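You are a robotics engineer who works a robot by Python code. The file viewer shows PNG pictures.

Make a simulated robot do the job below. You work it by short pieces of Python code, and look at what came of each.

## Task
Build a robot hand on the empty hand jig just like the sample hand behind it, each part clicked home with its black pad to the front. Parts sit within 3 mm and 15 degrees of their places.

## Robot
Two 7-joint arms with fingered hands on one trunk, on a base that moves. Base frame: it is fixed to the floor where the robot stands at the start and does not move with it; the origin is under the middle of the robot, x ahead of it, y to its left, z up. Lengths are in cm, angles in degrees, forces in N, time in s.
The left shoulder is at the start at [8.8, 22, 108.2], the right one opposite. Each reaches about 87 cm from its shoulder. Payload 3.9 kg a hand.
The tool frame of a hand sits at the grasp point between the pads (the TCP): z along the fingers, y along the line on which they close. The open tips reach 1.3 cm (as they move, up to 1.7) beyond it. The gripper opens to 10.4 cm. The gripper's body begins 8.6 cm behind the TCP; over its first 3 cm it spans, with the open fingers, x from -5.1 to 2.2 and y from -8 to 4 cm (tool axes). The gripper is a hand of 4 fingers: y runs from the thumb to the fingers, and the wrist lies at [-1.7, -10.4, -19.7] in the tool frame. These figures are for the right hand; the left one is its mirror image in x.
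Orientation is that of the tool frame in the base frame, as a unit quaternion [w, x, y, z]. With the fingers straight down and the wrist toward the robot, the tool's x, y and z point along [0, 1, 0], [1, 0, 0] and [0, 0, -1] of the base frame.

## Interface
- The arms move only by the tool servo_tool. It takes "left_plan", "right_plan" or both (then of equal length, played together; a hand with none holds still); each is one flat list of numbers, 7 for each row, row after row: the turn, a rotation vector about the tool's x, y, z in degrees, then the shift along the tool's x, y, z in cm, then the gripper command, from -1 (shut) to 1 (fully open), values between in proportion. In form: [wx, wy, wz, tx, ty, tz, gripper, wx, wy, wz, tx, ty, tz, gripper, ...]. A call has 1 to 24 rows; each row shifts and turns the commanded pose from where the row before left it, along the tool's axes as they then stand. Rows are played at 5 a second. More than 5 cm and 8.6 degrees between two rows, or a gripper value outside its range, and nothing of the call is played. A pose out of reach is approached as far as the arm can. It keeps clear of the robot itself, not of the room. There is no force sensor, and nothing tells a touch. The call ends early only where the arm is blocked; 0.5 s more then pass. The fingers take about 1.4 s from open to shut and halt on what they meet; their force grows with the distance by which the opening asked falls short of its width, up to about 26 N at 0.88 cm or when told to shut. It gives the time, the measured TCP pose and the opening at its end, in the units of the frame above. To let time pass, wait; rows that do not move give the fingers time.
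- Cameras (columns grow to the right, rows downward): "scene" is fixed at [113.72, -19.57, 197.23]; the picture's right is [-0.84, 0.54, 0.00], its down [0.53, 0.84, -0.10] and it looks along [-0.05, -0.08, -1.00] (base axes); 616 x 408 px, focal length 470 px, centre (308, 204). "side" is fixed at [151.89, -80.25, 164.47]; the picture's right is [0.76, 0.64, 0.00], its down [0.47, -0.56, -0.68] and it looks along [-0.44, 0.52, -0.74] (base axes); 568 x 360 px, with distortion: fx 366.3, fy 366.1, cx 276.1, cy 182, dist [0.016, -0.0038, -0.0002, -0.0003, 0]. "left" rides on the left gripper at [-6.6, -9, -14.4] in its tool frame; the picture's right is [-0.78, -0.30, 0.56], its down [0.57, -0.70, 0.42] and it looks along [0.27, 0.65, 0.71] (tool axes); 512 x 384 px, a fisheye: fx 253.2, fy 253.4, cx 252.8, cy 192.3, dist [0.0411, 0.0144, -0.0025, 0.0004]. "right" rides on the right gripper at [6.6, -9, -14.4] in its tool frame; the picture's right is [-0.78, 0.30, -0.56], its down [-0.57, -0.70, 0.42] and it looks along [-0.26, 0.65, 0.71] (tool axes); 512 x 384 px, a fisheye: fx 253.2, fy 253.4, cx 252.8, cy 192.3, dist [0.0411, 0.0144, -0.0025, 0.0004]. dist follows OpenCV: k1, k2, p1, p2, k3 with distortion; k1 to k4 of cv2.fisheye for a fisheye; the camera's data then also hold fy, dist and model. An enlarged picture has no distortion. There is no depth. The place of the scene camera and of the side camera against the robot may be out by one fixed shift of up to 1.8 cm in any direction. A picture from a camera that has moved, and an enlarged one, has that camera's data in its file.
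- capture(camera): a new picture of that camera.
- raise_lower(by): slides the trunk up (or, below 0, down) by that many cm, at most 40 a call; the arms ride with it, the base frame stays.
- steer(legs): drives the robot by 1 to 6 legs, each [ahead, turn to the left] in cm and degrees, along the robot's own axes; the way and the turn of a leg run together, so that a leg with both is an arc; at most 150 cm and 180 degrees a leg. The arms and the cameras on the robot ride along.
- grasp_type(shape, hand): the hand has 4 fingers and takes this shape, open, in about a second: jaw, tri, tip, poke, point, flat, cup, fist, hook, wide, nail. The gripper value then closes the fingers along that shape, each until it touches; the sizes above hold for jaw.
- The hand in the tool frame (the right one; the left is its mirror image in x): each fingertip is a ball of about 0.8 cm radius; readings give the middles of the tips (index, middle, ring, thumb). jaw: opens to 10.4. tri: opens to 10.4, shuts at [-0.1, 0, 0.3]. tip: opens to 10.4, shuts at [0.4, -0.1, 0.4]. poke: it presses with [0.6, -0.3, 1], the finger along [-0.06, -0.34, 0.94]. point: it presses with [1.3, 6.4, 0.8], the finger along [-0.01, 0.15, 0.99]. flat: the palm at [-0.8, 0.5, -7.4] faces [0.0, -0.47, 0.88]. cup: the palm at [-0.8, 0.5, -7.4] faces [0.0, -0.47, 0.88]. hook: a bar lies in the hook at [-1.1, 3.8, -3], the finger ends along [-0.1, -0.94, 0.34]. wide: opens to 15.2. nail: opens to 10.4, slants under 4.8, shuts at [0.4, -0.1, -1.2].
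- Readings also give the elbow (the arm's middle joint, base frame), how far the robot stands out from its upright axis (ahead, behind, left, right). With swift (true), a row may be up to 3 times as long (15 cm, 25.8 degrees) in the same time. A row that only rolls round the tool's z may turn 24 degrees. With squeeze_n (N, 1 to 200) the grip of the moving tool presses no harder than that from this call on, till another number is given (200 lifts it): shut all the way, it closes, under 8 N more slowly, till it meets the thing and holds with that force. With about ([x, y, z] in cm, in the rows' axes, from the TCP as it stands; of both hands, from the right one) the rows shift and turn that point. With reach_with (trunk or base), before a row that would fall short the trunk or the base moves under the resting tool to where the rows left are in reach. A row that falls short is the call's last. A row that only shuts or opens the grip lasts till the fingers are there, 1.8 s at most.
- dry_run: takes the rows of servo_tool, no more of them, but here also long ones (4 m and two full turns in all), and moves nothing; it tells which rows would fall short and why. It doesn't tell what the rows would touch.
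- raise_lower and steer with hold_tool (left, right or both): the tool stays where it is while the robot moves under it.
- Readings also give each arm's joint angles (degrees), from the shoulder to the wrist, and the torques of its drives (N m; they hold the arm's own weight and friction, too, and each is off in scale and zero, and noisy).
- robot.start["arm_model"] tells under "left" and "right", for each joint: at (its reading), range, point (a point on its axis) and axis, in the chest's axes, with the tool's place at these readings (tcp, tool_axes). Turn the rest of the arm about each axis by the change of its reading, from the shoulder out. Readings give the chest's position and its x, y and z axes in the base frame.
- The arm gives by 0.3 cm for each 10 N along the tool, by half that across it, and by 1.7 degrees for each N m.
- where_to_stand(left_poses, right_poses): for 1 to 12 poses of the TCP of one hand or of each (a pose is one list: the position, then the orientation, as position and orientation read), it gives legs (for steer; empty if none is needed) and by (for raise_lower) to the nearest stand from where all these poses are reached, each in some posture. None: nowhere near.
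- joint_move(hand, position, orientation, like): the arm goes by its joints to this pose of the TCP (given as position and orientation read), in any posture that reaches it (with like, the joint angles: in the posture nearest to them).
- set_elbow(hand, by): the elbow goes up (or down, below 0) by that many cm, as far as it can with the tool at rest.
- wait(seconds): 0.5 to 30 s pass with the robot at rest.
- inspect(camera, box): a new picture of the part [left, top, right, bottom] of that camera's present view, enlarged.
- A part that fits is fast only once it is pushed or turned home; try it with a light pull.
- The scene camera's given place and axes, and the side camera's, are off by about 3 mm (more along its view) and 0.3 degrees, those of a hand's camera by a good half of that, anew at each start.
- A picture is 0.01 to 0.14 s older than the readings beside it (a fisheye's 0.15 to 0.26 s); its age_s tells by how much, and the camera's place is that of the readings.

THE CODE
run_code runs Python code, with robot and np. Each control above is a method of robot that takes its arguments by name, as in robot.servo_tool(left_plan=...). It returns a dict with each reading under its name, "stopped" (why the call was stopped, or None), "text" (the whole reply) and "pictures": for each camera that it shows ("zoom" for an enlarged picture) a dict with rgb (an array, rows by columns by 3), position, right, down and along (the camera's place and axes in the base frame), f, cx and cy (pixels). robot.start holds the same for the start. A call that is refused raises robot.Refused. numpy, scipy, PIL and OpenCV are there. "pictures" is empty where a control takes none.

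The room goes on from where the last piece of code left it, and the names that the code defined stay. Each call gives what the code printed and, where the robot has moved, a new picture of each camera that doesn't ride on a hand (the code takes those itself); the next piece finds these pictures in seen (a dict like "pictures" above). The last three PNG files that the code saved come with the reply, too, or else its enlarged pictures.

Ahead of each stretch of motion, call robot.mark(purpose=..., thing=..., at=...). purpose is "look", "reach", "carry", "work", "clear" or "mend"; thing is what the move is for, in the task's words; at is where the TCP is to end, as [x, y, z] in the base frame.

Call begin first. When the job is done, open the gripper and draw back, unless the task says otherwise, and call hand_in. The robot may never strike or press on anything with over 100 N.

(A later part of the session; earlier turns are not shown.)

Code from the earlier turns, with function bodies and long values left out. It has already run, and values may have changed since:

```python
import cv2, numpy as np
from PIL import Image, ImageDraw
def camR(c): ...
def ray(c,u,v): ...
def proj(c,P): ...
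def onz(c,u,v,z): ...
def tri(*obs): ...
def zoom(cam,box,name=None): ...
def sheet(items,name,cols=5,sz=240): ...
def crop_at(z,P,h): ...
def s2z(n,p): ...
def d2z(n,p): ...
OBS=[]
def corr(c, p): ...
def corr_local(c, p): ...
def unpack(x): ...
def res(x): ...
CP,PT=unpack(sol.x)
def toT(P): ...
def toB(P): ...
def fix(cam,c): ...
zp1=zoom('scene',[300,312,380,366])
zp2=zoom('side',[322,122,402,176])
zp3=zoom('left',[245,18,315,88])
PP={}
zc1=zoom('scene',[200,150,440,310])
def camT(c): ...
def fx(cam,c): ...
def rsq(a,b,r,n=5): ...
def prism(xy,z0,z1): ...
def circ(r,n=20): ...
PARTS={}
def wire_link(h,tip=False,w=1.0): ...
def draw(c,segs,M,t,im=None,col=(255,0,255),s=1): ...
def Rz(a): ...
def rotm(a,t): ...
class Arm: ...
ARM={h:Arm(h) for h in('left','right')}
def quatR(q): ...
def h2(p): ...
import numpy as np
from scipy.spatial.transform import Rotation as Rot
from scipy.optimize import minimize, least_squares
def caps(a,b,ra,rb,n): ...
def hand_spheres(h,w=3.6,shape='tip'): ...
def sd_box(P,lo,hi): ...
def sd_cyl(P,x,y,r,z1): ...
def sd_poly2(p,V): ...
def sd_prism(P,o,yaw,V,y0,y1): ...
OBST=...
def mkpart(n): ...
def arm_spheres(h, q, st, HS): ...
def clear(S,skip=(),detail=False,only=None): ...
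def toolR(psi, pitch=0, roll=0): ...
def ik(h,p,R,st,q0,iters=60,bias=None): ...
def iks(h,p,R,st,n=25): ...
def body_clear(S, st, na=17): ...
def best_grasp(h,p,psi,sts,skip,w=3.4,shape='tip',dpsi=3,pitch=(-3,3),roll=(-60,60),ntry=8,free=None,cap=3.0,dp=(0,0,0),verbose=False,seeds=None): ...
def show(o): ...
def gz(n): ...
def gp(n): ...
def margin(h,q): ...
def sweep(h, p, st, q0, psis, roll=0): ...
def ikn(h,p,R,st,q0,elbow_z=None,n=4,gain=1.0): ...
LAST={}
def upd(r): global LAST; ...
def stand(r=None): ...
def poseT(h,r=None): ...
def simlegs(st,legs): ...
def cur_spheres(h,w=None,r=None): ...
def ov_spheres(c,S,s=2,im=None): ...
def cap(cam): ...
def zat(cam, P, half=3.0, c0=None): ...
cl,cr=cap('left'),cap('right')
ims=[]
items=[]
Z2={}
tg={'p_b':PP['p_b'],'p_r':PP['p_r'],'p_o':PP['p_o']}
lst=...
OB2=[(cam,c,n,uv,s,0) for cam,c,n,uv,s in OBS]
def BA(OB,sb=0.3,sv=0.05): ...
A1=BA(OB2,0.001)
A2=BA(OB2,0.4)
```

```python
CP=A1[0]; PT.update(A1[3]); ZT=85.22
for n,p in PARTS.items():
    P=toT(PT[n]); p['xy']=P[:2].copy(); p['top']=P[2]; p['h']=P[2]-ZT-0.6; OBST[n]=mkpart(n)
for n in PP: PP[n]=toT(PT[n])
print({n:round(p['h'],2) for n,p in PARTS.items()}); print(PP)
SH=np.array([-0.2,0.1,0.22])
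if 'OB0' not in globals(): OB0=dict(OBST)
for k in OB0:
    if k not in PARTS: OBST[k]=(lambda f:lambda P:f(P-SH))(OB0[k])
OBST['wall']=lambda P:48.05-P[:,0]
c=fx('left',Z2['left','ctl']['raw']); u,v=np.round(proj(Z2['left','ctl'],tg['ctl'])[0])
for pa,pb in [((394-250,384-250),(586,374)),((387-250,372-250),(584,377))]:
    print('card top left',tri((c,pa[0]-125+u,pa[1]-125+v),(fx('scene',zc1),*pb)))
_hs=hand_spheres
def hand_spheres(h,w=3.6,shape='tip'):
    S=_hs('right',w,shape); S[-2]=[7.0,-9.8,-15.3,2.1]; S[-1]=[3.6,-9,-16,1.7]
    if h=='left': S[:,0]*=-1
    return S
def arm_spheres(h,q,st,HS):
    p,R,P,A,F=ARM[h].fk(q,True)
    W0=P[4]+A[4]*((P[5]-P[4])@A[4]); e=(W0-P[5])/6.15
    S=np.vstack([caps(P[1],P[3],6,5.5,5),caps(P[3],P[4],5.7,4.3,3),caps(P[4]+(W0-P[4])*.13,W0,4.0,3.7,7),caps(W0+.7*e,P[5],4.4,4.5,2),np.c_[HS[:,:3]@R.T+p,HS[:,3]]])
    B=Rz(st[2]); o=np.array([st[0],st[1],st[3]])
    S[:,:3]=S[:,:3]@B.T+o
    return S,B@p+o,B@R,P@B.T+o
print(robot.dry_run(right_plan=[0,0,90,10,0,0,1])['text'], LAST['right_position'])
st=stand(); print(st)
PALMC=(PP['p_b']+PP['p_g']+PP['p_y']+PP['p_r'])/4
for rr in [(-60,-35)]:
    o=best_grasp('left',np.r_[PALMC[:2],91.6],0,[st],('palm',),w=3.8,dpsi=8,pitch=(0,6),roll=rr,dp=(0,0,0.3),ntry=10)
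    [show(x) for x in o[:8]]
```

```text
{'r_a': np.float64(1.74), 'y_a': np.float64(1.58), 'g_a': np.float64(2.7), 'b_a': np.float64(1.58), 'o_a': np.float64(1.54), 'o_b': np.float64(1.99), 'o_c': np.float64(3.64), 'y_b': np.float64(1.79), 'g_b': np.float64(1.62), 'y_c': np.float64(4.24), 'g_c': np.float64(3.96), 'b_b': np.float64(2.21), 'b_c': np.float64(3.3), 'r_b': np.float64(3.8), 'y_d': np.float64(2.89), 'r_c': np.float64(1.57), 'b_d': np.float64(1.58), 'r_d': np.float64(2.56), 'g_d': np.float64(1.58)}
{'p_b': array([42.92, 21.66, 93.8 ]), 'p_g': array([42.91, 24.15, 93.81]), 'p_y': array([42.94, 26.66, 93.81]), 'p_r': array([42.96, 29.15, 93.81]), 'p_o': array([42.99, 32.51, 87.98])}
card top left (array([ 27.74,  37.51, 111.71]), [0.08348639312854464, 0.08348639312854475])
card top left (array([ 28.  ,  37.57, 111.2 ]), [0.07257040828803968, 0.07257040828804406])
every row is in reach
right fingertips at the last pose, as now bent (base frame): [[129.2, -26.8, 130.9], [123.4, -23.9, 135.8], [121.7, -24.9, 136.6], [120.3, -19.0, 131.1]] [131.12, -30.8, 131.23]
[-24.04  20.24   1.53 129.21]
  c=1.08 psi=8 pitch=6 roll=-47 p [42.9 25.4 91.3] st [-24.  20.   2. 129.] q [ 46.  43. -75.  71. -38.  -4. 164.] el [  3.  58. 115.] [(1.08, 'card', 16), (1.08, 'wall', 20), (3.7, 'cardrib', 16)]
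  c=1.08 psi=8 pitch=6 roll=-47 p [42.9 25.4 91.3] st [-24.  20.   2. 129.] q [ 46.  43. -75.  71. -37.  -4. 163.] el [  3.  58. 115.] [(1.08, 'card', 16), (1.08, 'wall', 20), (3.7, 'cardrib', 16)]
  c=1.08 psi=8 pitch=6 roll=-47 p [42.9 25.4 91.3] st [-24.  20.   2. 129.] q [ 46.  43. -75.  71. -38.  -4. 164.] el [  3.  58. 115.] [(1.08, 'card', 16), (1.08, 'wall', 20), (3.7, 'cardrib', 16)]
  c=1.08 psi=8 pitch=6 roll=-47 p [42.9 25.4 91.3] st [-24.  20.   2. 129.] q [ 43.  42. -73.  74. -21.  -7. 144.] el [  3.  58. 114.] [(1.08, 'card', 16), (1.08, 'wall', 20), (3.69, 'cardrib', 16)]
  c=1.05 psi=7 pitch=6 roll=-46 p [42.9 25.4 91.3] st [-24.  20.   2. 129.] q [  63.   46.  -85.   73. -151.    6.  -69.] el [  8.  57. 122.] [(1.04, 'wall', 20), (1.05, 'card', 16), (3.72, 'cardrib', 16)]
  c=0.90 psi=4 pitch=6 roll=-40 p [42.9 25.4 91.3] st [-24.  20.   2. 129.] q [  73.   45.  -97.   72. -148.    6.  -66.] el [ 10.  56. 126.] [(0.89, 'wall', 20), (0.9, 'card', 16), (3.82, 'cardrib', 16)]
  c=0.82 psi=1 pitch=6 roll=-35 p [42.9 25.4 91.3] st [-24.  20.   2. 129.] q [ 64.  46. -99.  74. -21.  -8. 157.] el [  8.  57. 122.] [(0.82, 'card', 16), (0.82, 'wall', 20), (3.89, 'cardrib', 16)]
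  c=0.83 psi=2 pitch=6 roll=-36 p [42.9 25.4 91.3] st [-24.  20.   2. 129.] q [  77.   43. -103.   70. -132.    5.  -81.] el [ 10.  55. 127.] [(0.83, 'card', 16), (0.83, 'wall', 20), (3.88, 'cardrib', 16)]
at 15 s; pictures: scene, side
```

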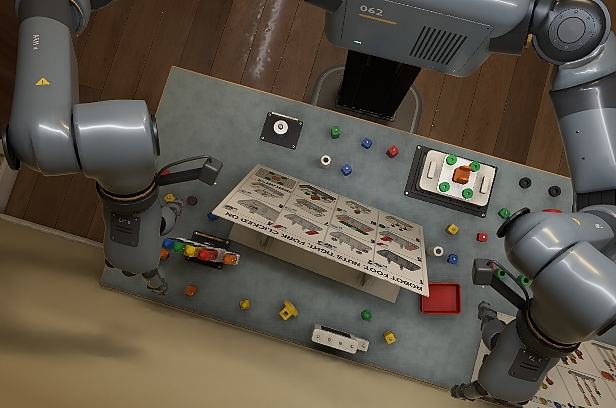

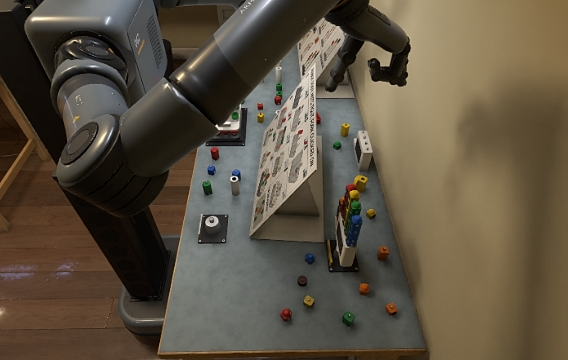

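```python
from scipy.spatial.transform import Slerp
from scipy.ndimage import gaussian_filter1d
def gcmd(w): return -1.0 if w<=0 else float(np.clip(2*w/10.4-1,-1,1))
def make_path(wps,vlin=4.2,vang=7.8,blend=0.7,v_end=0.25,v_start=0.35,acc=0.3,n=None):
    # wps: list of (p,R,g); returns poses for rows
    ps=np.array([w[0] for w in wps],float); Rs=Rot.from_matrix(np.array([w[1] for w in wps])); gs=np.array([w[2] for w in wps],float)
    d=[max(np.linalg.norm(ps[i+1]-ps[i])/vlin,np.degrees((Rs[i].inv()*Rs[i+1]).magnitude())/vang,1e-3) for i in range(len(wps)-1)]
    s=np.r_[0,np.cumsum(d)]; L=s[-1]; N=int(max(40,L*20)); t=np.linspace(0,L,N)
    P=np.c_[[np.interp(t,s,ps[:,k]) for k in range(3)]].T; Q=Slerp(s,Rs)(t).as_quat(); G=np.interp(t,s,gs)
    for i in range(1,N):
        if Q[i]@Q[i-1]<0: Q[i]*=-1
    X=np.c_[P,Q]
    if len(wps)>2 and blend>0:
        sig=blend*(N-1)/L/2; k=min(N-1,int(4*sig)+1)
        Xp=np.vstack([2*X[0]-X[k:0:-1],X,2*X[-1]-X[-2:-k-2:-1]]); X=gaussian_filter1d(Xp,sig,axis=0,mode='nearest')[k:k+N]
        X[0]=np.r_[P[0],Q[0]]; X[-1]=np.r_[P[-1],Q[-1]]
    m=1
    while True:
        v=np.minimum(1,np.minimum(v_start+acc*np.arange(m),v_end+acc*np.arange(m)[::-1]))
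        if (n is None and v.sum()>=L) or m==n: break
        m+=1
    u=np.cumsum(v)/v.sum()*L
    Y=np.c_[[np.interp(u,t,X[:,k]) for k in range(7)]].T
    return [(y[:3],Rot.from_quat(y[3:]).as_matrix(),float(np.interp(ui,t,G))) for y,ui in zip(Y,u)]
def to_rows(p0,R0,path):
    rows=[]
    for p,R,g in path:
        rows.append(list(np.degrees(Rot.from_matrix(R0.T@R).as_rotvec()))+list(R0.T@(p-p0))+[float(np.clip(g,-1,1))]); p0,R0=p,R
    return rows
def flat(rows): return [float(round(x,5)) for r in rows for x in r]
def sim(h,path,st=None,q=None,skip=(),w=None,verbose=True,extra=None,step=1):
    st=stand() if st is None else st; q=np.array(LAST[h+'_joint angles']) if q is None else np.array(q,float); out=[]
    for i,(p,R,g) in enumerate(path):
        q,ok=ik(h,p,R,st,q); HS=hand_spheres(h,w or max(2.2,(g+1)*5.2))
        if extra is not None: HS=np.vstack([HS,extra])
        S,_,_,P=arm_spheres(h,q,st,HS); near=clear(S,skip=skip,detail=True); out.append((ok,q.copy(),near,body_clear(S,st),P[3]))
        if verbose and (i%step==0 or i==len(path)-1): print(i,'ok' if ok else 'FAIL',p.round(1),q.round(),'el',P[3].round(),near[:3],'body %.1f'%body_clear(S,st))
    return out
def summ(out):
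    m={}
    for ok,q,near,b,el in out:
        for v,k,i in near:
            if k not in m or v<m[k][0]: m[k]=(v,i)
    return 'ok' if all(o[0] for o in out) else 'FAIL',sorted([(v,k,i) for k,(v,i) in m.items()])[:4],'body %.1f'%min(o[3] for o in out),'q',out[-1][1].round(),'el',out[-1][4].round(),'maxdq',np.abs(np.diff([o[1] for o in out],axis=0)).max().round() if len(out)>1 else 0
p0,R0_=poseT('left'); G=np.r_[PALMC[:2],91.7]
for psi,pit,roll in [(4,4,-45),(4,4,-52),(5,4,-58),(6,5,-55),(3,3,-52)]:
    R=toolR(psi,pit,roll); g=gcmd(3.9)
    wps=[(p0,R0_,1),(G+[-2,16,20],toolR(psi,pit,roll*.7),g),(G+[0,6,6.5],R,g),(G+[0,1.5,4],R,g),(G,R,g)]
    print(psi,pit,roll,summ(sim('left',make_path(wps),skip=('palm',),verbose=False)))
```

```text
4 4 -45 ('ok', [(-4.44, 'card', 15), (-0.65, 'cardrib', 15), (0.52, 'fork', 6), (0.76, 'wall', 20)], 'body 10.6', 'q', array([ 22.,  12., -21.,  82.,  37., -41.,  35.]), 'el', array([ -4.,  47., 104.]), 'maxdq', np.float64(8.0))
4 4 -52 ('ok', [(-3.34, 'card', 13), (0.13, 'fork', 6), (0.77, 'wall', 20), (0.86, 'cardrib', 15)], 'body 10.1', 'q', array([ 21.,  11., -17.,  81.,  48., -40.,  27.]), 'el', array([ -4.,  47., 104.]), 'maxdq', np.float64(9.0))
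5 4 -58 ('ok', [(-2.69, 'card', 12), (-0.26, 'fork', 6), (0.82, 'wall', 20), (1.99, 'cardrib', 15)], 'body 9.6', 'q', array([ 20.,   9., -13.,  79.,  55., -39.,  21.]), 'el', array([ -4.,  46., 103.]), 'maxdq', np.float64(9.0))
6 5 -55 ('ok', [(-3.26, 'card', 13), (-0.34, 'fork', 6), (0.58, 'cardrib', 15), (0.92, 'wall', 20)], 'body 9.7', 'q', array([ 20.,  10., -16.,  81.,  49., -37.,  26.]), 'el', array([ -5.,  46., 103.]), 'maxdq', np.float64(9.0))
3 3 -52 ('ok', [(-3.21, 'card', 12), (0.36, 'fork', 6), (0.66, 'wall', 20), (1.46, 'cardrib', 15)], 'body 10.3', 'q', array([ 22.,  11., -16.,  80.,  49., -41.,  26.]), 'el', array([ -4.,  47., 104.]), 'maxdq', np.float64(8.0))
at 15 s; pictures: none, as the robot has not moved
```

```python
def selfmotion(h,p,R,st,q,step=6,n=60):
    a=ARM[h]; res=[]
    for sg in(1,-1):
        qq=np.array(q,float); prev=None; L=[]
        for k in range(n):
            pp,RR,P,A,F=a.fk(qq,True); J=np.vstack([np.cross(A,pp-P).T,20*A.T]); nv=np.linalg.svd(J)[2][-1]
            if prev is None: nv=nv*np.sign(nv[np.abs(nv).argmax()])*sg
            elif nv@prev<0: nv=-nv
            prev=nv; q2=qq+step*nv
            if margin(h,q2)<2.5: break
            qq,ok=ik(h,p,R,st,q2)
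            if not ok: break
            L.append(qq.copy())
        res=L[::-1]+res if sg==-1 else [np.array(q,float)]+L
    return res
def list_post(h,p,R,st,q,skip,every=3,w=3.8,drop=('wall','table')):
    HS=hand_spheres(h,w); q,ok=ik(h,p,R,st,q,200)
    for qq in selfmotion(h,p,R,st,q)[::every]:
        S,_,_,P=arm_spheres(h,qq,st,HS); print(qq.round(),'el',P[3].round(),clear(S[:17],skip=skip+drop,detail=True)[:2],'body %.0f'%body_clear(S,st))
R=toolR(4,4,-52)
list_post('left',G,R,stand(),[21,11,-17,81,48,-40,27],('palm',))
```

```text
[ 37.  36. -56.  63. -54.  12. 167.] el [  1.  56. 111.] [(3.1, 'card', 16), (4.01, 'scrap', 15)] body 19
[ 39.  38. -62.  65. -41.   9. 159.] el [  2.  57. 112.] [(3.1, 'card', 16), (3.83, 'scrap', 15)] body 20
[ 41.  40. -67.  67. -27.   6. 148.] el [  2.  57. 113.] [(3.1, 'card', 16), (3.79, 'scrap', 15)] body 20
[ 42.  41. -69.  70. -14.   3. 137.] el [  2.  58. 113.] [(2.82, 'card', 13), (3.98, 'scrap', 15)] body 21
[ 42.  41. -70.  73.  -1.   1. 125.] el [  2.  58. 113.] [(1.67, 'card', 13), (4.37, 'cardrib', 15)] body 21
[ 42.  41. -70.  75.  11.  -2. 112.] el [  2.  58. 113.] [(0.51, 'card', 13), (3.13, 'cardrib', 15)] body 21
[ 41.  41. -68.  78.  23.  -4.  99.] el [  2.  58. 113.] [(-0.59, 'card', 13), (1.97, 'cardrib', 15)] body 21
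[ 39.  40. -64.  79.  34.  -7.  86.] el [  2.  58. 113.] [(-1.54, 'card', 13), (0.95, 'cardrib', 15)] body 20
[ 36.  38. -58.  81.  43. -11.  73.] el [  1.  57. 111.] [(-2.27, 'card', 13), (0.16, 'cardrib', 15)] body 20
[ 33.  35. -50.  82.  49. -17.  60.] el [ -0.  56. 110.] [(-2.71, 'card', 13), (-0.33, 'cardrib', 15)] body 18
[ 28.  30. -41.  82.  52. -23.  49.] el [ -1.  54. 108.] [(-2.84, 'card', 13), (-0.36, 'cardrib', 15)] body 16
[ 24.  22. -31.  81.  52. -30.  39.] el [ -3.  52. 106.] [(-2.79, 'card', 13), (0.01, 'cardrib', 15)] body 14
[ 22.  14. -20.  81.  49. -37.  30.] el [ -4.  48. 104.] [(-2.94, 'card', 12), (0.61, 'cardrib', 15)] body 11
[ 21.   5. -10.  80.  45. -44.  21.] el [ -4.  44. 103.] [(-3.2, 'card', 12), (-0.2, 'fork', 6)] body 9
[ 21.  -4.   0.  79.  40. -50.  13.] el [ -4.  40. 103.] [(-3.43, 'card', 12), (-0.0, 'fork', 6)] body 7
[ 23. -13.  11.  78.  34. -55.   5.] el [ -4.  36. 104.] [(-3.69, 'card', 12), (0.88, 'cardrib', 12)] body 6
at 15 s; pictures: none, as the robot has not moved
```

```python
def best2(h,p,psi,st0,q0,skip,w=3.4,dpsi=3,pitch=(-3,3),roll=(-60,60),free=None,cap=3.0,qb={},wallc=None,r0=None,wr=0.15,armx=0.0):
    HS=hand_spheres(h,w); a=ARM[h]; st0=np.array(st0,float)
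    keys=[k for k in OBST if k not in skip and k!='table']
    r0=np.mean(roll) if r0 is None else r0
    q0,ok=ik(h,p,toolR(psi,np.mean(pitch),r0),st0,q0,100)
    def un(x):
        st=st0+x[11:15]*10 if free else st0
        return x[:7]*30,x[7]*10,x[8]*10,x[9]*30,x[10],st
    cache={}
    def ev(x):
        k=x.tobytes()
        if k not in cache:
            q,dy,pi,ro,c,st=un(x); S,pp,RR,P=arm_spheres(h,q,st,HS); S=S.copy(); S[:15,3]+=armx
            eq=np.r_[pp-p,10*Rot.from_matrix(RR@toolR(psi+dy,pi,ro).T).as_rotvec()]
            far=np.linalg.norm(S[:,:3]-pp,axis=1)>4.5
            cl=[(OBST[k_](S[:,:3])-S[:,3]).min()-(c if (k_!='wall' or wallc is None) else wallc) for k_ in keys]+[body_clear(S,st)-1-c]
            tb=OBST['table'](S[:,:3])-S[:,3]
            cache[k]=(eq,np.r_[cl,tb[far].min()-min(c,2),tb.min()-0.05])
        return cache[k]
    x0=np.r_[q0/30,0,np.mean(pitch)/10,r0/30,-1,np.zeros(4 if free else 0)]
    bd=[((lo+8)/30,(hi-8)/30) for lo,hi in a.rng]+[(-dpsi/10,dpsi/10),(pitch[0]/10,pitch[1]/10),(roll[0]/30,roll[1]/30),(-10,cap)]
    bd[3]=(22/30,135/30)
    for j,(lo,hi) in qb.items(): bd[j]=(lo/30,hi/30)
    if free: bd+=[((lo-s)/10,(hi-s)/10) for (lo,hi),s in zip(free,st0)]
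    x0=np.clip(x0,[b[0] for b in bd],[b[1] for b in bd])
    r=minimize(lambda x:-x[10]+wr*x[9]**2+0.3*x[8]**2+0.3*x[7]**2+(0.02*(x[11:15]**2).sum() if free else 0),x0,method='SLSQP',bounds=bd,constraints=[{'type':'eq','fun':lambda x:ev(x)[0]},{'type':'ineq','fun':lambda x:ev(x)[1]}],options=dict(maxiter=60,ftol=1e-3))
    q,dy,pi,ro,c,st=un(r.x); S,pp,RR,P=arm_spheres(h,q,st,HS)
    o=dict(c=c,psi=psi+dy,pitch=pi,roll=ro,p=pp,st=st,q=q.round(),elbow=P[3].round(),near=clear(S,skip=skip+('table',),detail=True),f=r.fun)
    if np.abs(ev(r.x)[0]).max()>0.05 or ev(r.x)[1].min()<-0.05: print('  (not converged)',end='')
    show(o); return o
st=stand()
for fr in ([(-26,-20),(20.2,20.3),(1.5,1.6),(110,148)],[(-26,-20),(20.2,20.3),(-25,25),(110,148)],[(-30,-20),(20.2,32),(1.5,1.6),(110,148)]):
  for q0 in ([21,11,-17,81,48,-40,27],[60,45,-80,70,130,-20,-20]):
    best2('left',G,0,st,q0,('palm',),w=3.8,dpsi=5,pitch=(0,5),roll=(-65,-30),free=fr,qb={5:(-107,-15),4:(0,156)},wallc=0.7,r0=-50)
print('other branch')
list_post('left',G,toolR(4,4,-52),st,[22,14,-20,70,-130,37,-150],('palm',))
print('g_b, y_c on q6<0')
for n in ('g_b','y_c'):
  for q0 in ([25,0,18,52,31,-67,-63],[66,44,-90,59,126,-34,-40]):
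    best2('left',gp(n),-43,st,q0,(n,'palm','y_c'),roll=(-40,20),free=[(-30,-20),(20.2,20.3),(1.5,1.6),(110,148)],qb={5:(-107,-12)},r0=-10)
```

```text
c=3.00 psi=1 pitch=5 roll=-55 p [42.9 25.4 91.7] st [-20.  20.   2. 142.] q [ 39.  29. -59.  51. 156. -17. -44.] el [  7.  53. 123.] [(0.7, 'wall', 20), (3.0, 'card', 12), (3.09, 'y_c', 53)]
  c=3.00 psi=1 pitch=5 roll=-55 p [42.9 25.4 91.7] st [-20.  20.   2. 142.] q [ 40.  31. -61.  55. 156. -15. -42.] el [  7.  53. 123.] [(0.7, 'wall', 20), (3.0, 'card', 12), (3.11, 'y_c', 53)]
  c=3.00 psi=1 pitch=5 roll=-54 p [42.9 25.4 91.7] st [-20.  20.  -3. 144.] q [ 35.  31. -55.  52. 156. -17. -47.] el [  7.  52. 124.] [(0.7, 'wall', 20), (3.0, 'card', 12), (3.24, 'y_c', 53)]
  c=3.00 psi=1 pitch=5 roll=-54 p [42.9 25.4 91.7] st [-20.  20.  -2. 143.] q [ 36.  33. -57.  55. 156. -15. -44.] el [  7.  53. 124.] [(0.7, 'wall', 20), (3.0, 'card', 12), (3.23, 'y_c', 53)]
  c=3.00 psi=1 pitch=5 roll=-53 p [42.9 25.4 91.7] st [-20.  29.   2. 145.] q [ 43.  12. -57.  34. 156. -15. -51.] el [  8.  53. 125.] [(0.7, 'wall', 20), (3.0, 'card', 12), (3.53, 'y_c', 53)]
  c=3.00 psi=1 pitch=5 roll=-54 p [42.9 25.4 91.7] st [-20.  21.   2. 142.] q [ 40.  29. -60.  53. 156. -15. -43.] el [  7.  53. 123.] [(0.7, 'wall', 20), (3.0, 'card', 12), (3.17, 'y_c', 53)]
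other branch
[  26.   27.  -27.   62. -100.   27. -170.] el [ -2.  54. 107.] [(3.5, 'card', 16), (4.81, 'scrap', 15)] body 15
g_b, y_c on q6<0
  c=-2.71 psi=-43 pitch=-0 roll=-5 p [36.3 31.5 86.5] st [-25.  20.   2. 136.] q [ 27. -12.  13.  66.  15. -67. -48.] el [ -3.  36. 112.] [(-2.71, 'card', 13), (0.08, 'cardrib', 67), (1.94, 'cardbase', 50)]
  c=2.00 psi=-46 pitch=-1 roll=-21 p [36.3 31.5 86.5] st [-22.  20.   2. 130.] q [ 70.  47. -97.  77. 133. -27. -30.] el [ 11.  57. 126.] [(2.0, 'card', 13), (2.0, 'cardbase', 50), (3.37, 'cardrib', 50)]
  c=2.57 psi=-46 pitch=3 roll=-5 p [39.5 37.6 88.9] st [-25.  20.   2. 144.] q [ 40.  22. -40.  43.  80. -41. -49.] el [  3.  50. 125.] [(2.57, 'card', 15), (2.57, 'wall', 34), (4.15, 'g_b', 26)]
  c=2.57 psi=-46 pitch=3 roll=-5 p [39.5 37.5 88.9] st [-27.  20.   2. 130.] q [  82.   44. -112.   66.  153.  -21.  -50.] el [  8.  54. 130.] [(2.57, 'card', 67), (2.57, 'wall', 34), (4.14, 'g_b', 26)]
at 15 s; pictures: none, as the robot has not moved
```

```python
for s,roll in [([-24.04,20.24,1.53,138],-55),([-24.04,20.24,1.53,142],-55),([-24.04,20.24,1.53,142],-48),([-20,20.3,1.53,145],-55)]:
    print(s,roll); list_post('left',G,toolR(2,5,roll),np.array(s),[39,29,-59,51,120,-17,-14],('palm',),every=3)
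```

```text
[-24.04, 20.24, 1.53, 138] -55
[ 43. -20.  57.  53.  29. -57. -32.] el [  2.  33. 118.] [(-2.72, 'card', 12), (2.69, 'cardrib', 11)] body 10
[ 37. -18.  43.  54.  36. -55. -26.] el [  1.  34. 116.] [(-2.96, 'card', 12), (2.7, 'cardrib', 11)] body 9
[ 32. -14.  30.  55.  44. -51. -21.] el [ -0.  36. 115.] [(-2.95, 'card', 12), (3.02, 'cardrib', 11)] body 8
[ 29.  -8.  17.  56.  52. -47. -16.] el [ -1.  38. 114.] [(-2.74, 'card', 12), (3.55, 'cardrib', 12)] body 8
[ 27.  -2.   4.  57.  60. -42. -11.] el [ -2.  41. 113.] [(-2.41, 'card', 12), (3.83, 'cardrib', 12)] body 9
[ 26.   5.  -8.  58.  69. -36.  -6.] el [ -2.  44. 113.] [(-1.97, 'card', 12), (4.25, 'cardrib', 12)] body 10
[ 27.  12. -19.  59.  78. -30.  -2.] el [ -1.  47. 114.] [(-1.47, 'card', 12), (4.63, 'cardrib', 13)] body 11
[ 30.  18. -31.  60.  88. -24.  -1.] el [ -0.  49. 115.] [(-0.96, 'card', 13), (4.49, 'cardrib', 15)] body 13
[ 33.  24. -41.  60. 100. -19.  -2.] el [  1.  51. 117.] [(-0.7, 'card', 13), (4.64, 'cardrib', 15)] body 15
[ 37.  27. -49.  59. 114. -15.  -7.] el [  2.  52. 118.] [(-0.17, 'card', 13), (5.28, 'cardrib', 15)] body 17
[ 41.  29. -55.  57. 128. -14. -16.] el [  4.  53. 120.] [(0.57, 'card', 13), (6.28, 'cardrib', 15)] body 18
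[ 44.  30. -59.  55. 142. -14. -25.] el [  4.  53. 121.] [(1.44, 'card', 13), (6.9, 'cardrib', 16)] body 18
[ 47.  31. -64.  52. 156. -15. -35.] el [  5.  53. 122.] [(2.16, 'card', 12), (6.9, 'cardrib', 16)] body 19
[-24.04, 20.24, 1.53, 142] -55
[ 61.   2. 144.  14. -30. -45. -61.] el [  8.  42. 126.] [(0.38, 'card', 11), (6.9, 'cardrib', 16)] body 16
[ 61.  -1. 132.  17. -18. -47. -60.] el [  8.  41. 126.] [(-0.07, 'card', 11), (6.9, 'cardrib', 16)] body 16
[ 60.  -4. 119.  21.  -7. -49. -58.] el [  8.  40. 126.] [(-0.61, 'card', 11), (6.9, 'cardrib', 16)] body 16
[ 59.  -7. 106.  25.   4. -51. -55.] el [  7.  39. 126.] [(-1.15, 'card', 11), (6.63, 'cardrib', 11)] body 15
[ 56. -10.  92.  28.  14. -52. -51.] el [  7.  38. 125.] [(-1.58, 'card', 11), (5.97, 'cardrib', 11)] body 14
[ 52. -11.  79.  31.  23. -52. -47.] el [  6.  37. 124.] [(-1.81, 'card', 11), (5.38, 'cardrib', 11)] body 13
[ 48. -12.  65.  34.  32. -51. -42.] el [  5.  37. 123.] [(-1.81, 'card', 11), (4.92, 'cardrib', 11)] body 12
[ 43. -11.  51.  36.  41. -49. -38.] el [  3.  37. 122.] [(-1.61, 'card', 11), (4.66, 'cardrib', 11)] body 11
[ 39.  -9.  37.  38.  50. -47. -33.] el [  2.  38. 121.] [(-1.67, 'card', 12), (4.63, 'cardrib', 11)] body 11
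[ 36.  -6.  23.  40.  60. -44. -29.] el [  2.  39. 120.] [(-1.62, 'card', 12), (4.83, 'cardrib', 11)] body 10
[ 33.  -1.  10.  41.  70. -40. -26.] el [  1.  41. 119.] [(-1.42, 'card', 12), (5.17, 'cardrib', 12)] body 10
[ 33.   4.  -3.  42.  80. -36. -24.] el [  1.  43. 119.] [(-1.09, 'card', 12), (5.45, 'cardrib', 12)] body 11
[ 33.   8. -15.  42.  92. -32. -23.] el [  1.  45. 120.] [(-0.65, 'card', 12), (5.89, 'cardrib', 12)] body 12
[ 35.  13. -25.  42. 105. -28. -24.] el [  2.  46. 120.] [(-0.13, 'card', 12), (6.47, 'cardrib', 12)] body 13
[ 38.  16. -35.  40. 118. -25. -29.] el [  3.  47. 121.] [(0.45, 'card', 12), (6.9, 'cardrib', 16)] body 14
[ 41.  18. -43.  38. 133. -24. -35.] el [  4.  48. 122.] [(1.05, 'card', 12), (6.9, 'cardrib', 16)] body 15
[ 44.  19. -51.  34. 147. -24. -42.] el [  5.  48. 123.] [(1.63, 'card', 12), (6.9, 'cardrib', 16)] body 16
[ 47.  19. -58.  30. 160. -26. -48.] el [  6.  47. 124.] [(2.12, 'card', 12), (6.9, 'cardrib', 16)] body 17
[-24.04, 20.24, 1.53, 142] -48
[ 70.  -5. 143.  31. -27. -46. -66.] el [  9.  38. 129.] [(-1.27, 'card', 11), (5.91, 'cardrib', 16)] body 17
[ 68.  -9. 129.  34. -17. -48. -62.] el [  9.  36. 129.] [(-1.9, 'card', 11), (5.91, 'cardrib', 16)] body 16
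[ 65. -13. 116.  36.  -7. -50. -57.] el [  8.  35. 128.] [(-2.33, 'card', 11), (5.91, 'cardrib', 16)] body 16
[ 61. -16. 102.  38.   2. -51. -53.] el [  7.  34. 127.] [(-2.56, 'card', 12), (5.46, 'cardrib', 11)] body 14
[ 56. -18.  88.  41.  10. -51. -47.] el [  5.  34. 125.] [(-3.11, 'card', 12), (4.72, 'cardrib', 11)] body 13
[ 51. -19.  74.  43.  17. -50. -42.] el [  4.  34. 124.] [(-3.57, 'card', 12), (4.07, 'cardrib', 11)] body 12
[ 45. -18.  59.  44.  25. -49. -37.] el [  3.  34. 122.] [(-3.9, 'card', 12), (3.56, 'cardrib', 11)] body 11
[ 40. -16.  45.  46.  32. -47. -31.] el [  2.  35. 121.] [(-4.13, 'card', 12), (3.25, 'cardrib', 11)] body 10
[ 35. -13.  31.  47.  40. -45. -25.] el [  1.  36. 120.] [(-3.8, 'card', 12), (3.18, 'cardrib', 11)] body 9
[ 32.  -9.  18.  49.  48. -41. -20.] el [ -0.  38. 119.] [(-3.49, 'card', 12), (3.0, 'cardrib', 12)] body 9
[ 29.  -3.   5.  50.  56. -37. -14.] el [ -1.  40. 118.] [(-3.21, 'card', 12), (3.0, 'cardrib', 12)] body 9
[ 29.   3.  -8.  51.  64. -32.  -9.] el [ -1.  43. 118.] [(-2.96, 'card', 12), (3.18, 'cardrib', 12)] body 10
[ 29.   9. -21.  52.  72. -27.  -4.] el [ -0.  45. 118.] [(-2.68, 'card', 12), (3.38, 'cardrib', 13)] body 11
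[ 32.  15. -33.  52.  82. -21.  -0.] el [  1.  47. 119.] [(-2.44, 'card', 13), (3.37, 'cardrib', 13)] body 13
[ 35.  20. -45.  53.  92. -15.   1.] el [  2.  49. 121.] [(-2.46, 'card', 13), (3.31, 'cardrib', 15)] body 14
[ 39.  23. -54.  53. 105. -11.  -2.] el [  3.  50. 122.] [(-2.23, 'card', 13), (3.74, 'cardrib', 15)] body 16
[ 42.  25. -59.  51. 120. -10. -11.] el [  4.  50. 123.] [(-1.68, 'card', 13), (4.73, 'cardrib', 15)] body 17
[ 45.  25. -63.  49. 134. -10. -21.] el [  5.  50. 124.] [(-0.91, 'card', 13), (5.91, 'cardrib', 16)] body 17
[ 47.  26. -66.  46. 147. -11. -31.] el [  6.  50. 125.] [(-0.22, 'card', 12), (5.91, 'cardrib', 16)] body 18
[ 50.  25. -71.  43. 161. -13. -41.] el [  6.  50. 126.] [(0.44, 'card', 12), (5.91, 'cardrib', 16)] body 18
[-20, 20.3, 1.53, 145] -55
[ 62.  -3. 143.  27. -22. -53. -70.] el [ 12.  40. 129.] [(0.26, 'card', 11), (6.9, 'cardrib', 16)] body 16
[ 61.  -7. 130.  30. -11. -55. -67.] el [ 11.  38. 129.] [(-0.45, 'card', 11), (6.9, 'cardrib', 16)] body 15
[ 59. -11. 117.  33.  -1. -56. -63.] el [ 10.  37. 128.] [(-1.14, 'card', 11), (6.9, 'cardrib', 16)] body 14
[ 55. -14. 103.  36.   9. -57. -59.] el [  9.  36. 127.] [(-1.74, 'card', 11), (6.49, 'cardrib', 11)] body 13
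[ 51. -16.  90.  38.  18. -57. -54.] el [  8.  35. 126.] [(-2.19, 'card', 11), (5.78, 'cardrib', 11)] body 12
[ 46. -17.  76.  41.  27. -56. -49.] el [  7.  35. 125.] [(-2.36, 'card', 11), (5.18, 'cardrib', 11)] body 11
[ 40. -17.  62.  43.  35. -54. -45.] el [  6.  35. 124.] [(-2.24, 'card', 11), (4.75, 'cardrib', 11)] body 10
[ 35. -15.  48.  44.  43. -52. -40.] el [  4.  36. 122.] [(-1.92, 'card', 11), (4.54, 'cardrib', 11)] body 9
[ 31. -12.  34.  46.  52. -49. -35.] el [  3.  37. 121.] [(-1.65, 'card', 12), (4.57, 'cardrib', 11)] body 8
[ 27.  -8.  21.  47.  61. -45. -31.] el [  2.  39. 120.] [(-1.57, 'card', 12), (4.86, 'cardrib', 11)] body 8
[ 25.  -3.   8.  48.  71. -40. -28.] el [  2.  41. 120.] [(-1.3, 'card', 12), (5.34, 'cardrib', 12)] body 8
[ 24.   3.  -4.  48.  81. -35. -25.] el [  2.  43. 120.] [(-0.89, 'card', 12), (5.69, 'cardrib', 12)] body 9
[ 25.   9. -16.  49.  92. -30. -25.] el [  2.  46. 120.] [(-0.38, 'card', 12), (6.21, 'cardrib', 12)] body 10
[ 27.  14. -26.  48. 105. -26. -27.] el [  3.  47. 121.] [(0.22, 'card', 12), (6.89, 'cardrib', 12)] body 12
[ 30.  17. -35.  47. 119. -23. -31.] el [  4.  49. 122.] [(0.9, 'card', 12), (6.9, 'cardrib', 16)] body 13
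[ 33.  20. -43.  45. 133. -22. -38.] el [  5.  49. 123.] [(1.62, 'card', 12), (6.9, 'cardrib', 16)] body 14
[ 37.  21. -49.  42. 147. -22. -46.] el [  6.  50. 124.] [(2.33, 'card', 12), (6.9, 'cardrib', 16)] body 15
[ 40.  22. -56.  39. 161. -23. -53.] el [  7.  50. 125.] [(2.98, 'card', 12), (6.9, 'cardrib', 16)] body 16
at 15 s; pictures: none, as the robot has not moved
```

```python
def all_post(h,p,R,st,skip,n=40,w=3.8,top=14,minm=10):
    HS=hand_spheres(h,w); out=[]
    for q in iks(h,p,R,st,n):
        if margin(h,q)<minm: continue
        S,_,_,P=arm_spheres(h,q,st,HS); near=clear(S[:17],skip=skip+('wall','table'),detail=True)
        if all(np.abs(q-o[1]).max()>14 for o in out): out.append((near[0][0],q,P[3],near[:2],body_clear(S,st)))
    out.sort(key=lambda o:-o[0])
    for o in out[:top]: print(o[1].round(),'el',o[2].round(),o[3],'m %.0f body %.0f'%(margin(h,o[1]),o[4]))
for s,roll in [([-24.04,20.24,1.53,129.2],-54),([-24.04,20.24,1.53,138],-54),([-24.04,20.24,1.53,120],-54)]:
    print(s,roll); all_post('left',G,toolR(2,5,roll),np.array(s),('palm',),n=80)
```

```text
[-24.04, 20.24, 1.53, 129.2] -54
[  66.   44.  -92.   64. -148.  -12.  -64.] el [  9.  56. 123.] [(4.08, 'card', 16), (6.77, 'cardrib', 16)] m 16 body 24
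[  73.   42. -107.   61. -123.  -19.  -78.] el [ 10.  55. 125.] [(4.08, 'card', 16), (6.77, 'cardrib', 16)] m 40 body 24
[ 32.  31. -45.  60. -59.  19. 162.] el [  0.  55. 109.] [(2.98, 'scrap', 15), (4.1, 'card', 16)] m 10 body 17
[ 38.  37. -61.  64. -28.  11. 144.] el [  2.  56. 112.] [(2.96, 'scrap', 15), (4.1, 'card', 16)] m 28 body 19
[ 41.  40. -68.  70.  -3.   6. 124.] el [  2.  57. 113.] [(2.57, 'card', 13), (3.63, 'scrap', 15)] m 48 body 20
[ 60.  46. -81.  76. 153.  -1. -12.] el [  7.  58. 121.] [(0.6, 'card', 13), (5.72, 'cardrib', 15)] m 11 body 24
[ 42.  41. -69.  78.  37.  -1.  86.] el [  2.  58. 114.] [(-0.55, 'card', 13), (1.85, 'cardrib', 15)] m 64 body 21
[  26.  -12.   30.   61. -133.   55.  156.] el [ -3.  37. 104.] [(-0.76, 'card', 11), (-0.16, 'fork', 6)] m 11 body 7
[ 62.  46. -88.  80. 127.   6.  16.] el [  7.  58. 122.] [(-1.25, 'card', 13), (2.51, 'cardrib', 15)] m 37 body 24
[ 40.  41. -64.  80.  51.  -5.  70.] el [  2.  58. 113.] [(-1.42, 'card', 13), (0.97, 'cardrib', 15)] m 64 body 21
[ 31.  33. -44.  81.  64. -19.  42.] el [ -0.  55. 109.] [(-2.13, 'card', 13), (0.73, 'cardrib', 15)] m 56 body 17
[ 25.  21. -28.  80.  60. -31.  29.] el [ -3.  51. 105.] [(-2.16, 'card', 13), (1.45, 'cardrib', 15)] m 44 body 13
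[ 22.   8. -12.  79.  53. -42.  18.] el [ -4.  46. 104.] [(-2.89, 'card', 12), (0.06, 'fork', 6)] m 31 body 10
[ 24. -11.  11.  77.  40. -55.   2.] el [ -4.  37. 104.] [(-4.16, 'card', 12), (1.36, 'fork', 6)] m 12 body 7
[-24.04, 20.24, 1.53, 138] -54
[  59.   29.  -94.   41. -147.  -23.  -67.] el [  9.  51. 126.] [(4.09, 'card', 16), (6.77, 'cardrib', 16)] m 17 body 21
[  65.   27. -111.   37. -124.  -28.  -74.] el [ 10.  49. 127.] [(4.08, 'card', 16), (6.77, 'cardrib', 16)] m 35 body 21
[ 31.  15. -36.  37. -48.  26. 133.] el [  0.  47. 115.] [(1.38, 'card', 12), (3.26, 'scrap', 15)] m 35 body 13
[ 33.  19. -47.  40. -31.  22. 127.] el [  1.  49. 116.] [(1.33, 'card', 12), (3.48, 'scrap', 15)] m 38 body 14
[ 30.  11. -21.  35. -65.  30. 136.] el [ -0.  46. 115.] [(1.21, 'card', 12), (3.14, 'scrap', 15)] m 33 body 11
[ 36.  24. -60.  45.  -8.  18. 116.] el [  1.  50. 117.] [(0.95, 'card', 12), (4.13, 'scrap', 15)] m 43 body 15
[ 43.  31. -60.  57. 136. -12. -19.] el [  4.  53. 121.] [(0.67, 'card', 13), (6.57, 'cardrib', 15)] m 28 body 19
[  31.   -8.   34.   36. -121.   46.  135.] el [ -0.  39. 114.] [(-0.95, 'card', 11), (3.17, 'scrap', 15)] m 15 body 9
[ 42.  30. -76.  56.  37.  12.  86.] el [  3.  53. 120.] [(-1.05, 'card', 13), (1.86, 'cardrib', 15)] m 53 body 18
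[ 35.  26. -46.  61. 101. -16.   1.] el [  2.  52. 118.] [(-1.06, 'card', 13), (4.16, 'cardrib', 15)] m 49 body 16
[ 30.  20. -33.  61.  87. -22.   3.] el [ -0.  50. 115.] [(-1.37, 'card', 13), (3.97, 'cardrib', 15)] m 43 body 14
[ 47.  32. -83.  59.  59.  12.  70.] el [  5.  53. 121.] [(-1.81, 'card', 13), (0.98, 'cardrib', 15)] m 55 body 19
[ 52.  33. -91.  61.  77.  15.  61.] el [  6.  53. 123.] [(-2.1, 'card', 13), (0.65, 'cardrib', 15)] m 56 body 20
[ 27.  -3.   6.  58.  57. -43. -10.] el [ -2.  40. 113.] [(-2.79, 'card', 12), (3.47, 'cardrib', 12)] m 20 body 8
[-24.04, 20.24, 1.53, 120] -54
[  82.   52. -103.   77. -135.   -9.  -65.] el [  9.  58. 122.] [(4.09, 'card', 16), (6.77, 'cardrib', 16)] m 29 body 25
[  79.   54.  -97.   79. -151.   -5.  -51.] el [  8.  59. 121.] [(4.08, 'card', 16), (6.77, 'cardrib', 16)] m 13 body 25
[ 52.  52. -76.  82. -13.   2. 147.] el [  4.  61. 110.] [(2.92, 'scrap', 15), (4.09, 'card', 16)] m 25 body 24
[ 50.  52. -73.  89.  24.  -5. 110.] el [  3.  61. 110.] [(1.71, 'card', 13), (3.74, 'cardrib', 15)] m 55 body 24
[ 47.  51. -68.  91.  37.  -9.  94.] el [  3.  61. 109.] [(0.42, 'card', 13), (2.43, 'cardrib', 15)] m 53 body 24
[ 43.  49. -61.  93.  47. -14.  80.] el [  2.  61. 107.] [(-0.52, 'card', 13), (1.48, 'cardrib', 15)] m 51 body 23
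[ 80.  54. -98.  90. 151.   6.   7.] el [  8.  59. 121.] [(-0.62, 'card', 13), (3.53, 'cardrib', 15)] m 13 body 25
[ 37.  44. -49.  93.  53. -21.  66.] el [  1.  60. 104.] [(-1.24, 'card', 13), (0.8, 'cardrib', 15)] m 51 body 21
[ 26.  27. -28.  93.  53. -38.  45.] el [-2. 54. 98.] [(-1.82, 'card', 13), (-0.31, 'foot', 6)] m 50 body 16
[  97.   46. -127.   94.  126.   25.   49.] el [ 11.  54. 127.] [(-2.12, 'card', 13), (0.56, 'cardrib', 15)] m 20 body 24
[ 25. -10.   7.  90.  34. -64.  16.] el [-3. 37. 95.] [(-3.86, 'foot', 5), (-3.53, 'card', 12)] m 13 body 7
[ 23.  10. -12.  91.  46. -51.  31.] el [-3. 47. 95.] [(-4.51, 'fork', 6), (-4.15, 'foot', 5)] m 33 body 10
at 15 s; pictures: none, as the robot has not moved
```

```python
def jsim(h,qa,qb,st=None,w=3.9,skip=(),n=15,verbose=False,extra=None):
    st=stand() if st is None else st; HS=hand_spheres(h,w); out=[]; pts=[]
    if extra is not None: HS=np.vstack([HS,extra])
    for t in np.linspace(0,1,n):
        q=np.array(qa)*(1-t)+np.array(qb)*t; S,p,R,P=arm_spheres(h,q,st,HS); near=clear(S,skip=skip,detail=True); out.append((True,q,near,body_clear(S,st),P[3])); pts.append(p)
        if verbose: print(p.round(),R[:,2].round(2),near[:2])
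    pts=np.array(pts); d=pts[-1]-pts[0]; L=np.linalg.norm(d); t=np.clip((pts-pts[0])@d/max(L*L,1e-6),0,1)
    return summ(out)[:3],'dev %.0f'%np.linalg.norm(pts-pts[0]-t[:,None]*d,axis=1).max(),'sink %.1f'%(min(pts[0,2],pts[-1,2])-pts[:,2].min())
st=stand(); g=gcmd(3.9); RG=toolR(2,5,-54); qL=np.array(LAST['left_joint angles'])
PRE=G+[-3,13,17]
for name,qf in (('F1',[36,35,-56,62,-38,14,148]),('F2',[70,43,-100,62,-135,-16,-71])):
    qf,_=ik('left',G,RG,st,qf)
    back=make_path([(G,RG,g),(G+[0,1.5,4],RG,g),(G+[0,6,7],RG,g),(PRE,RG,g)])
    print(name); o=sim('left',back,q=qf,skip=('palm',))
    print(jsim('left',qL,o[-1][1],verbose=False))
JP=np.array([0,0,95.3])
for s in ([-36,20,1.5,129.2],[-42,20,1.5,129.2]):
    print('place',s); all_post('left',JP,RG,np.array(s),('jig',),n=40,top=7)
```

```text
F1
0 ok [42.9 25.9 93. ] [ 37.  38. -59.  65. -38.  12. 153.] el [  1.  57. 112.] [(0.73, 'wall', 20), (3.56, 'card', 67), (4.19, 'scrap', 15)] body 19.7
1 ok [42.9 27.  95.2] [ 39.  43. -60.  69. -38.  12. 157.] el [  2.  59. 113.] [(0.73, 'wall', 20), (2.38, 'card', 67), (6.12, 'y_c', 40)] body 21.2
2 ok [42.9 29.8 97.6] [ 40.  48. -60.  73. -37.  14. 160.] el [  1.  61. 115.] [(0.75, 'wall', 20), (1.28, 'card', 67), (6.58, 'y_c', 40)] body 22.7
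3 ok [ 42.4  32.5 100.3] [ 40.  55. -60.  77. -37.  16. 162.] el [  0.  63. 117.] [(1.23, 'wall', 20), (2.4, 'card', 67), (5.41, 'card2', 15)] body 24.2
4 ok [ 41.5  34.8 103.5] [ 41.  61. -59.  82. -36.  17. 165.] el [ -1.  65. 120.] [(2.17, 'wall', 20), (5.23, 'card', 67), (5.68, 'card2', 15)] body 25.6
5 ok [ 40.7  36.6 106.2] [ 41.  67. -58.  86. -35.  18. 167.] el [ -2.  67. 122.] [(2.97, 'wall', 20), (6.76, 'card2', 15), (7.55, 'card', 44)] body 26.5
6 ok [ 40.2  37.9 107.9] [ 41.  70. -57.  88. -35.  19. 168.] el [ -3.  68. 123.] [(3.49, 'wall', 20), (7.26, 'card', 44), (7.77, 'card2', 15)] body 27.0
7 ok [ 39.9  38.4 108.7] [ 41.  71. -57.  89. -35.  20. 169.] el [ -3.  68. 123.] [(3.74, 'wall', 20), (7.17, 'card', 46), (8.3, 'card2', 15)] body 27.2
(('ok', [(-6.0, 'wall', 26), (7.17, 'card', 46), (8.3, 'card2', 15), (13.4, 'posts', 6)], 'body 24.6'), 'dev 18', 'sink 0.0')
F2
0 ok [42.9 25.9 93. ] [  71.   45. -100.   65. -134.  -15.  -71.] el [  9.  56. 125.] [(0.73, 'wall', 20), (3.56, 'card', 67), (4.51, 'y_c', 52)] body 24.4
1 ok [42.9 27.  95.2] [  74.   49. -102.   68. -134.  -14.  -69.] el [  9.  57. 127.] [(0.73, 'wall', 20), (2.38, 'card', 67), (6.12, 'y_c', 40)] body 24.9
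2 ok [42.9 29.8 97.6] [  78.   53. -106.   72. -135.  -16.  -66.] el [  8.  59. 130.] [(0.75, 'wall', 20), (1.28, 'card', 67), (6.58, 'y_c', 40)] body 25.4
3 ok [ 42.4  32.5 100.3] [  83.   58. -110.   76. -136.  -18.  -62.] el [  7.  60. 132.] [(1.23, 'wall', 20), (2.4, 'card', 67), (6.95, 'card2', 15)] body 25.7
4 ok [ 41.5  34.8 103.5] [  89.   64. -114.   81. -138.  -19.  -59.] el [  6.  62. 135.] [(2.17, 'wall', 20), (5.24, 'card', 67), (7.7, 'card2', 15)] body 25.8
5 ok [ 40.7  36.6 106.2] [  94.   68. -118.   85. -139.  -20.  -56.] el [  4.  62. 138.] [(2.97, 'wall', 20), (7.55, 'card', 44), (8.82, 'card2', 64)] body 25.7
6 ok [ 40.2  37.9 107.9] [  98.   70. -121.   87. -141.  -21.  -53.] el [  3.  63. 139.] [(3.49, 'wall', 20), (7.26, 'card', 44), (8.85, 'card2', 63)] body 25.5
7 ok [ 39.9  38.4 108.7] [ 100.   72. -122.   88. -142.  -21.  -52.] el [  3.  63. 140.] [(3.74, 'wall', 20), (7.17, 'card', 46), (8.83, 'card2', 53)] body 25.4
(('ok', [(2.35, 'wall', 26), (5.54, 'card', 63), (8.83, 'card2', 53), (13.59, 'cardrib', 50)], 'body 24.6'), 'dev 24', 'sink 0.0')
place [-36, 20, 1.5, 129.2]
[-30.  -9. -58. 109. -20. -32.  54.] el [-42.  34. 104.] [(12.53, 'g_c', 16), (14.26, 'b_b', 16)] m 14 body 2
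[-11.   6. -64. 108. -31. -36.  90.] el [-34.  43. 100.] [(12.53, 'g_c', 16), (14.26, 'b_b', 16)] m 29 body 7
[  1.  14. -70. 108. -35. -40. 108.] el [-28.  47. 100.] [(11.93, 'g_c', 15), (14.19, 'b_b', 15)] m 36 body 8
[ 17.  21. -80. 108. -35. -46. 126.] el [-20.  50. 103.] [(10.76, 'foot', 9), (10.77, 'g_c', 15)] m 36 body 9
[  89.   12. -129.  111.  -17.  -69. -161.] el [  1.  39. 128.] [(9.14, 'r_b', 15), (9.22, 'b_b', 15)] m 11 body 10
[ 45.  26. -99. 109. -32. -56. 155.] el [ -8.  50. 110.] [(5.3, 'fork', 7), (7.73, 'foot', 9)] m 17 body 10
place [-42, 20, 1.5, 129.2]
[-10.  -4. -55. 103. -18. -35.  70.] el [-39.  38. 101.] [(12.53, 'g_c', 16), (14.26, 'b_b', 16)] m 19 body 5
[ 18.  17. -72. 102. -27. -40. 118.] el [-25.  48. 102.] [(11.25, 'g_c', 15), (13.13, 'b_b', 15)] m 40 body 9
[ 35.  24. -85. 103. -29. -45. 141.] el [-18.  50. 107.] [(9.81, 'fork', 7), (10.06, 'g_c', 15)] m 31 body 13
[  93.   14. -130.  104.  -18.  -59. -156.] el [ -5.  39. 130.] [(9.23, 'r_b', 15), (9.45, 'b_b', 15)] m 16 body 16
at 15 s; pictures: none, as the robot has not moved
```

```python
CMD={}; GR={'left':1.0,'right':1.0}; LOG=[]
def play(paths,squeeze=None,sync=True,quiet=False):
    # paths: {hand: list of (p,R,g)} in the table frame
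    n=max(len(p) for p in paths.values()); rows={}
    for h,path in paths.items():
        path=list(path)+[path[-1]]*(n-len(path))
        p0,R0=poseT(h) if (sync or h not in CMD) else CMD[h]
        rows[h]=to_rows(p0,R0,path); CMD[h]=(path[-1][0].copy(),path[-1][1].copy()); GR[h]=path[-1][2]
    k=(n+23)//24; m=(n+k-1)//k
    for i in range(0,n,m):
        kw={h+'_plan':flat(rw[i:i+m]) for h,rw in rows.items()}
        if squeeze: kw['squeeze_n']=squeeze
        r=upd(robot.servo_tool(**kw))
        extra={k_:v for k_,v in r.items() if k_ not in robot.start and k_ not in('pictures',)}
        if r['stopped'] or extra: print('STOP/EXTRA',r['stopped'],extra)
        if r['stopped'] or any('short' in k_ for k_ in extra): break
    for h in paths:
        LOG.append((h,paths[h],r))
        if not quiet: report(h)
    return r
def report(h):
    p,R=poseT(h); S,_,_,P=arm_spheres(h,np.array(LAST[h+'_joint angles']),stand(),hand_spheres(h,max(2,LAST[h+'_gripper_width'])))
    e=(p-CMD[h][0],np.degrees(Rot.from_matrix(R@CMD[h][1].T).as_rotvec())) if h in CMD else None
    print(f"t={LAST['t']} {h} p",p,'err',e,'w',LAST[h+'_gripper_width'],'q',np.round(LAST[h+'_joint angles']),'el',P[3].round(),'st',stand(),clear(S,detail=True)[:3])
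p0,R0_=poseT('right'); g=gcmd(3.6)
path=make_path([(p0,R0_,1),(np.array([22,-22,122.]),toolR(-5),0),(np.array([12,-35,106.]),toolR(-10),g)],blend=3)
o=sim('right',path,step=4); print(summ(o))
print(robot.dry_run(right_plan=flat(to_rows(p0,R0_,path)))['text'])
robot.mark(purpose='reach',thing='yellow knuckle link',at=list(toB(path[-1][0])))
r=play({'right':path}); print(r['text'])
```

```text
0 ok [ 30.5  -5.6 130.7] [  62.   89.  -29.  101.  -94.   86. -150.] el [ -3. -28. 136.] [(10.28, 'wall', 23), (17.38, 'card', 50), (21.62, 'sample', 26)] body 27.8
4 ok [ 24.7 -16.6 124.6] [  41.  131.  -40.  112.  -62.   49. -168.] el [-19. -25. 146.] [(15.84, 'sample', 26), (16.54, 'card', 50), (17.68, 'wall', 23)] body 24.7
8 FAIL [ 18.1 -27.  115.7] [  93.  137.  -99.  118.  -85.   49. -170.] el [-25. -27. 138.] [(15.68, 'sample', 26), (20.72, 'card', 26), (24.05, 'wall', 20)] body 25.7
12 FAIL [ 12.4 -34.5 106.7] [  86.  144. -112.  117.  -94.   32. -170.] el [-29. -25. 138.] [(19.87, 'r_a', 26), (19.97, 'table', 50), (22.48, 'y_a', 26)] body 23.7
13 FAIL [ 12. -35. 106.] [  85.  144. -113.  117.  -95.   30. -170.] el [-29. -25. 139.] [(19.33, 'table', 50), (19.56, 'r_a', 26), (22.37, 'y_a', 26)] body 23.6
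('FAIL', [(10.28, 'wall', 23), (15.25, 'sample', 26), (15.86, 'card', 50), (19.33, 'table', 50)], 'body 23.6', 'q', array([  85.,  144., -113.,  117.,  -95.,   30., -170.]), 'el', array([-29., -25., 139.]), 'maxdq', np.float64(38.0))
right hand would fall short: row 8, 9, 10, 11, 12, 13, 14 (row 8: joint 7 at its end (1 is at the shoulder); short by 0.4 cm and 0.0 degrees; another posture of the arm reaches the last pose; with reach_with the robot looks for a place from which the rows are in reach)
right fingertips at the last pose, as now bent (base frame): [[141.2, -62.2, 105.7], [137.2, -67.3, 110.6], [137.9, -69.1, 111.4], [131.8, -69.3, 105.9]]
STOP/EXTRA None {'right hand out of reach, approached as far as the arm can': 'row 8 (row 8: joint 7 at its end (1 is at the shoulder); short by 0.5 cm and 0.0 degrees)', "right joints allow a turn about the tool's z of": [350.0, 0.0]}
t=17.9 right p [ 20.07 -24.3  118.7 ] err (array([ 8.07, 10.7 , 12.7 ]), array([0.11, 0.04, 4.32])) w 4.89 q [ 120.  138. -114.  114.  -89.   62. -173.] el [-24. -28. 133.] st [-24.13  20.28   1.54 129.16] [(15.89, 'sample', 26), (20.03, 'card', 26), (22.89, 'wall', 20)]
t: 17.9
left_position: [103.0, 4.4, 130.94]
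left_orientation: [-0.001, 0.4, 0.916, -0.001]
left_gripper_width: 9.81
left_shape: tip
left_fingertips: [[-1.17, 5.83, 0.23], [1.09, -0.33, -4.51], [3.05, -0.76, -5.37], [-0.02, -6.01, 0.14]]
left_joint angles: [59.2, 44.8, -16.0, 113.8, 50.9, -115.3, 46.2]
left_joint torques: [16.31, 5.18, 7.01, 1.4, -0.95, 0.47, 0.08]
left_elbow: [71.78, 1.2, 123.49]
right_position: [135.87, -52.92, 118.7]
right_orientation: [-0.001, 0.458, 0.889, 0.0]
right_gripper_width: 4.89
right_shape: tip
right_fingertips: [[1.07, 3.12, 0.36], [-1.11, -0.43, -4.62], [-2.99, -0.73, -5.43], [0.03, -3.3, 0.27]]
right_joint angles: [119.9, 137.6, -113.5, 114.5, -89.0, 62.4, -172.9]
right_joint torques: [2.65, -5.96, 6.68, -0.48, 1.16, -0.98, -0.23]
right_elbow: [105.48, -85.36, 132.8]
right hand out of reach, approached as far as the arm can: row 8 (row 8: joint 7 at its end (1 is at the shoulder); short by 0.5 cm and 0.0 degrees)
right joints allow a turn about the tool's z of: [350.0, 0.0]
trunk travel left (down, up): [-74.5, 19.5]
robot x, y, heading: [73.68, -48.75, 42.7]
stands out: [64.4, 24.3, 45.1, 57.0]
chest position: [73.26, -48.46, 129.16]
chest axes: [[0.7348, 0.6783, -0.0002], [-0.6783, 0.7348, -0.0003], [0.0, 0.0004, 1.0]]
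at 18 s; pictures: scene, side
```

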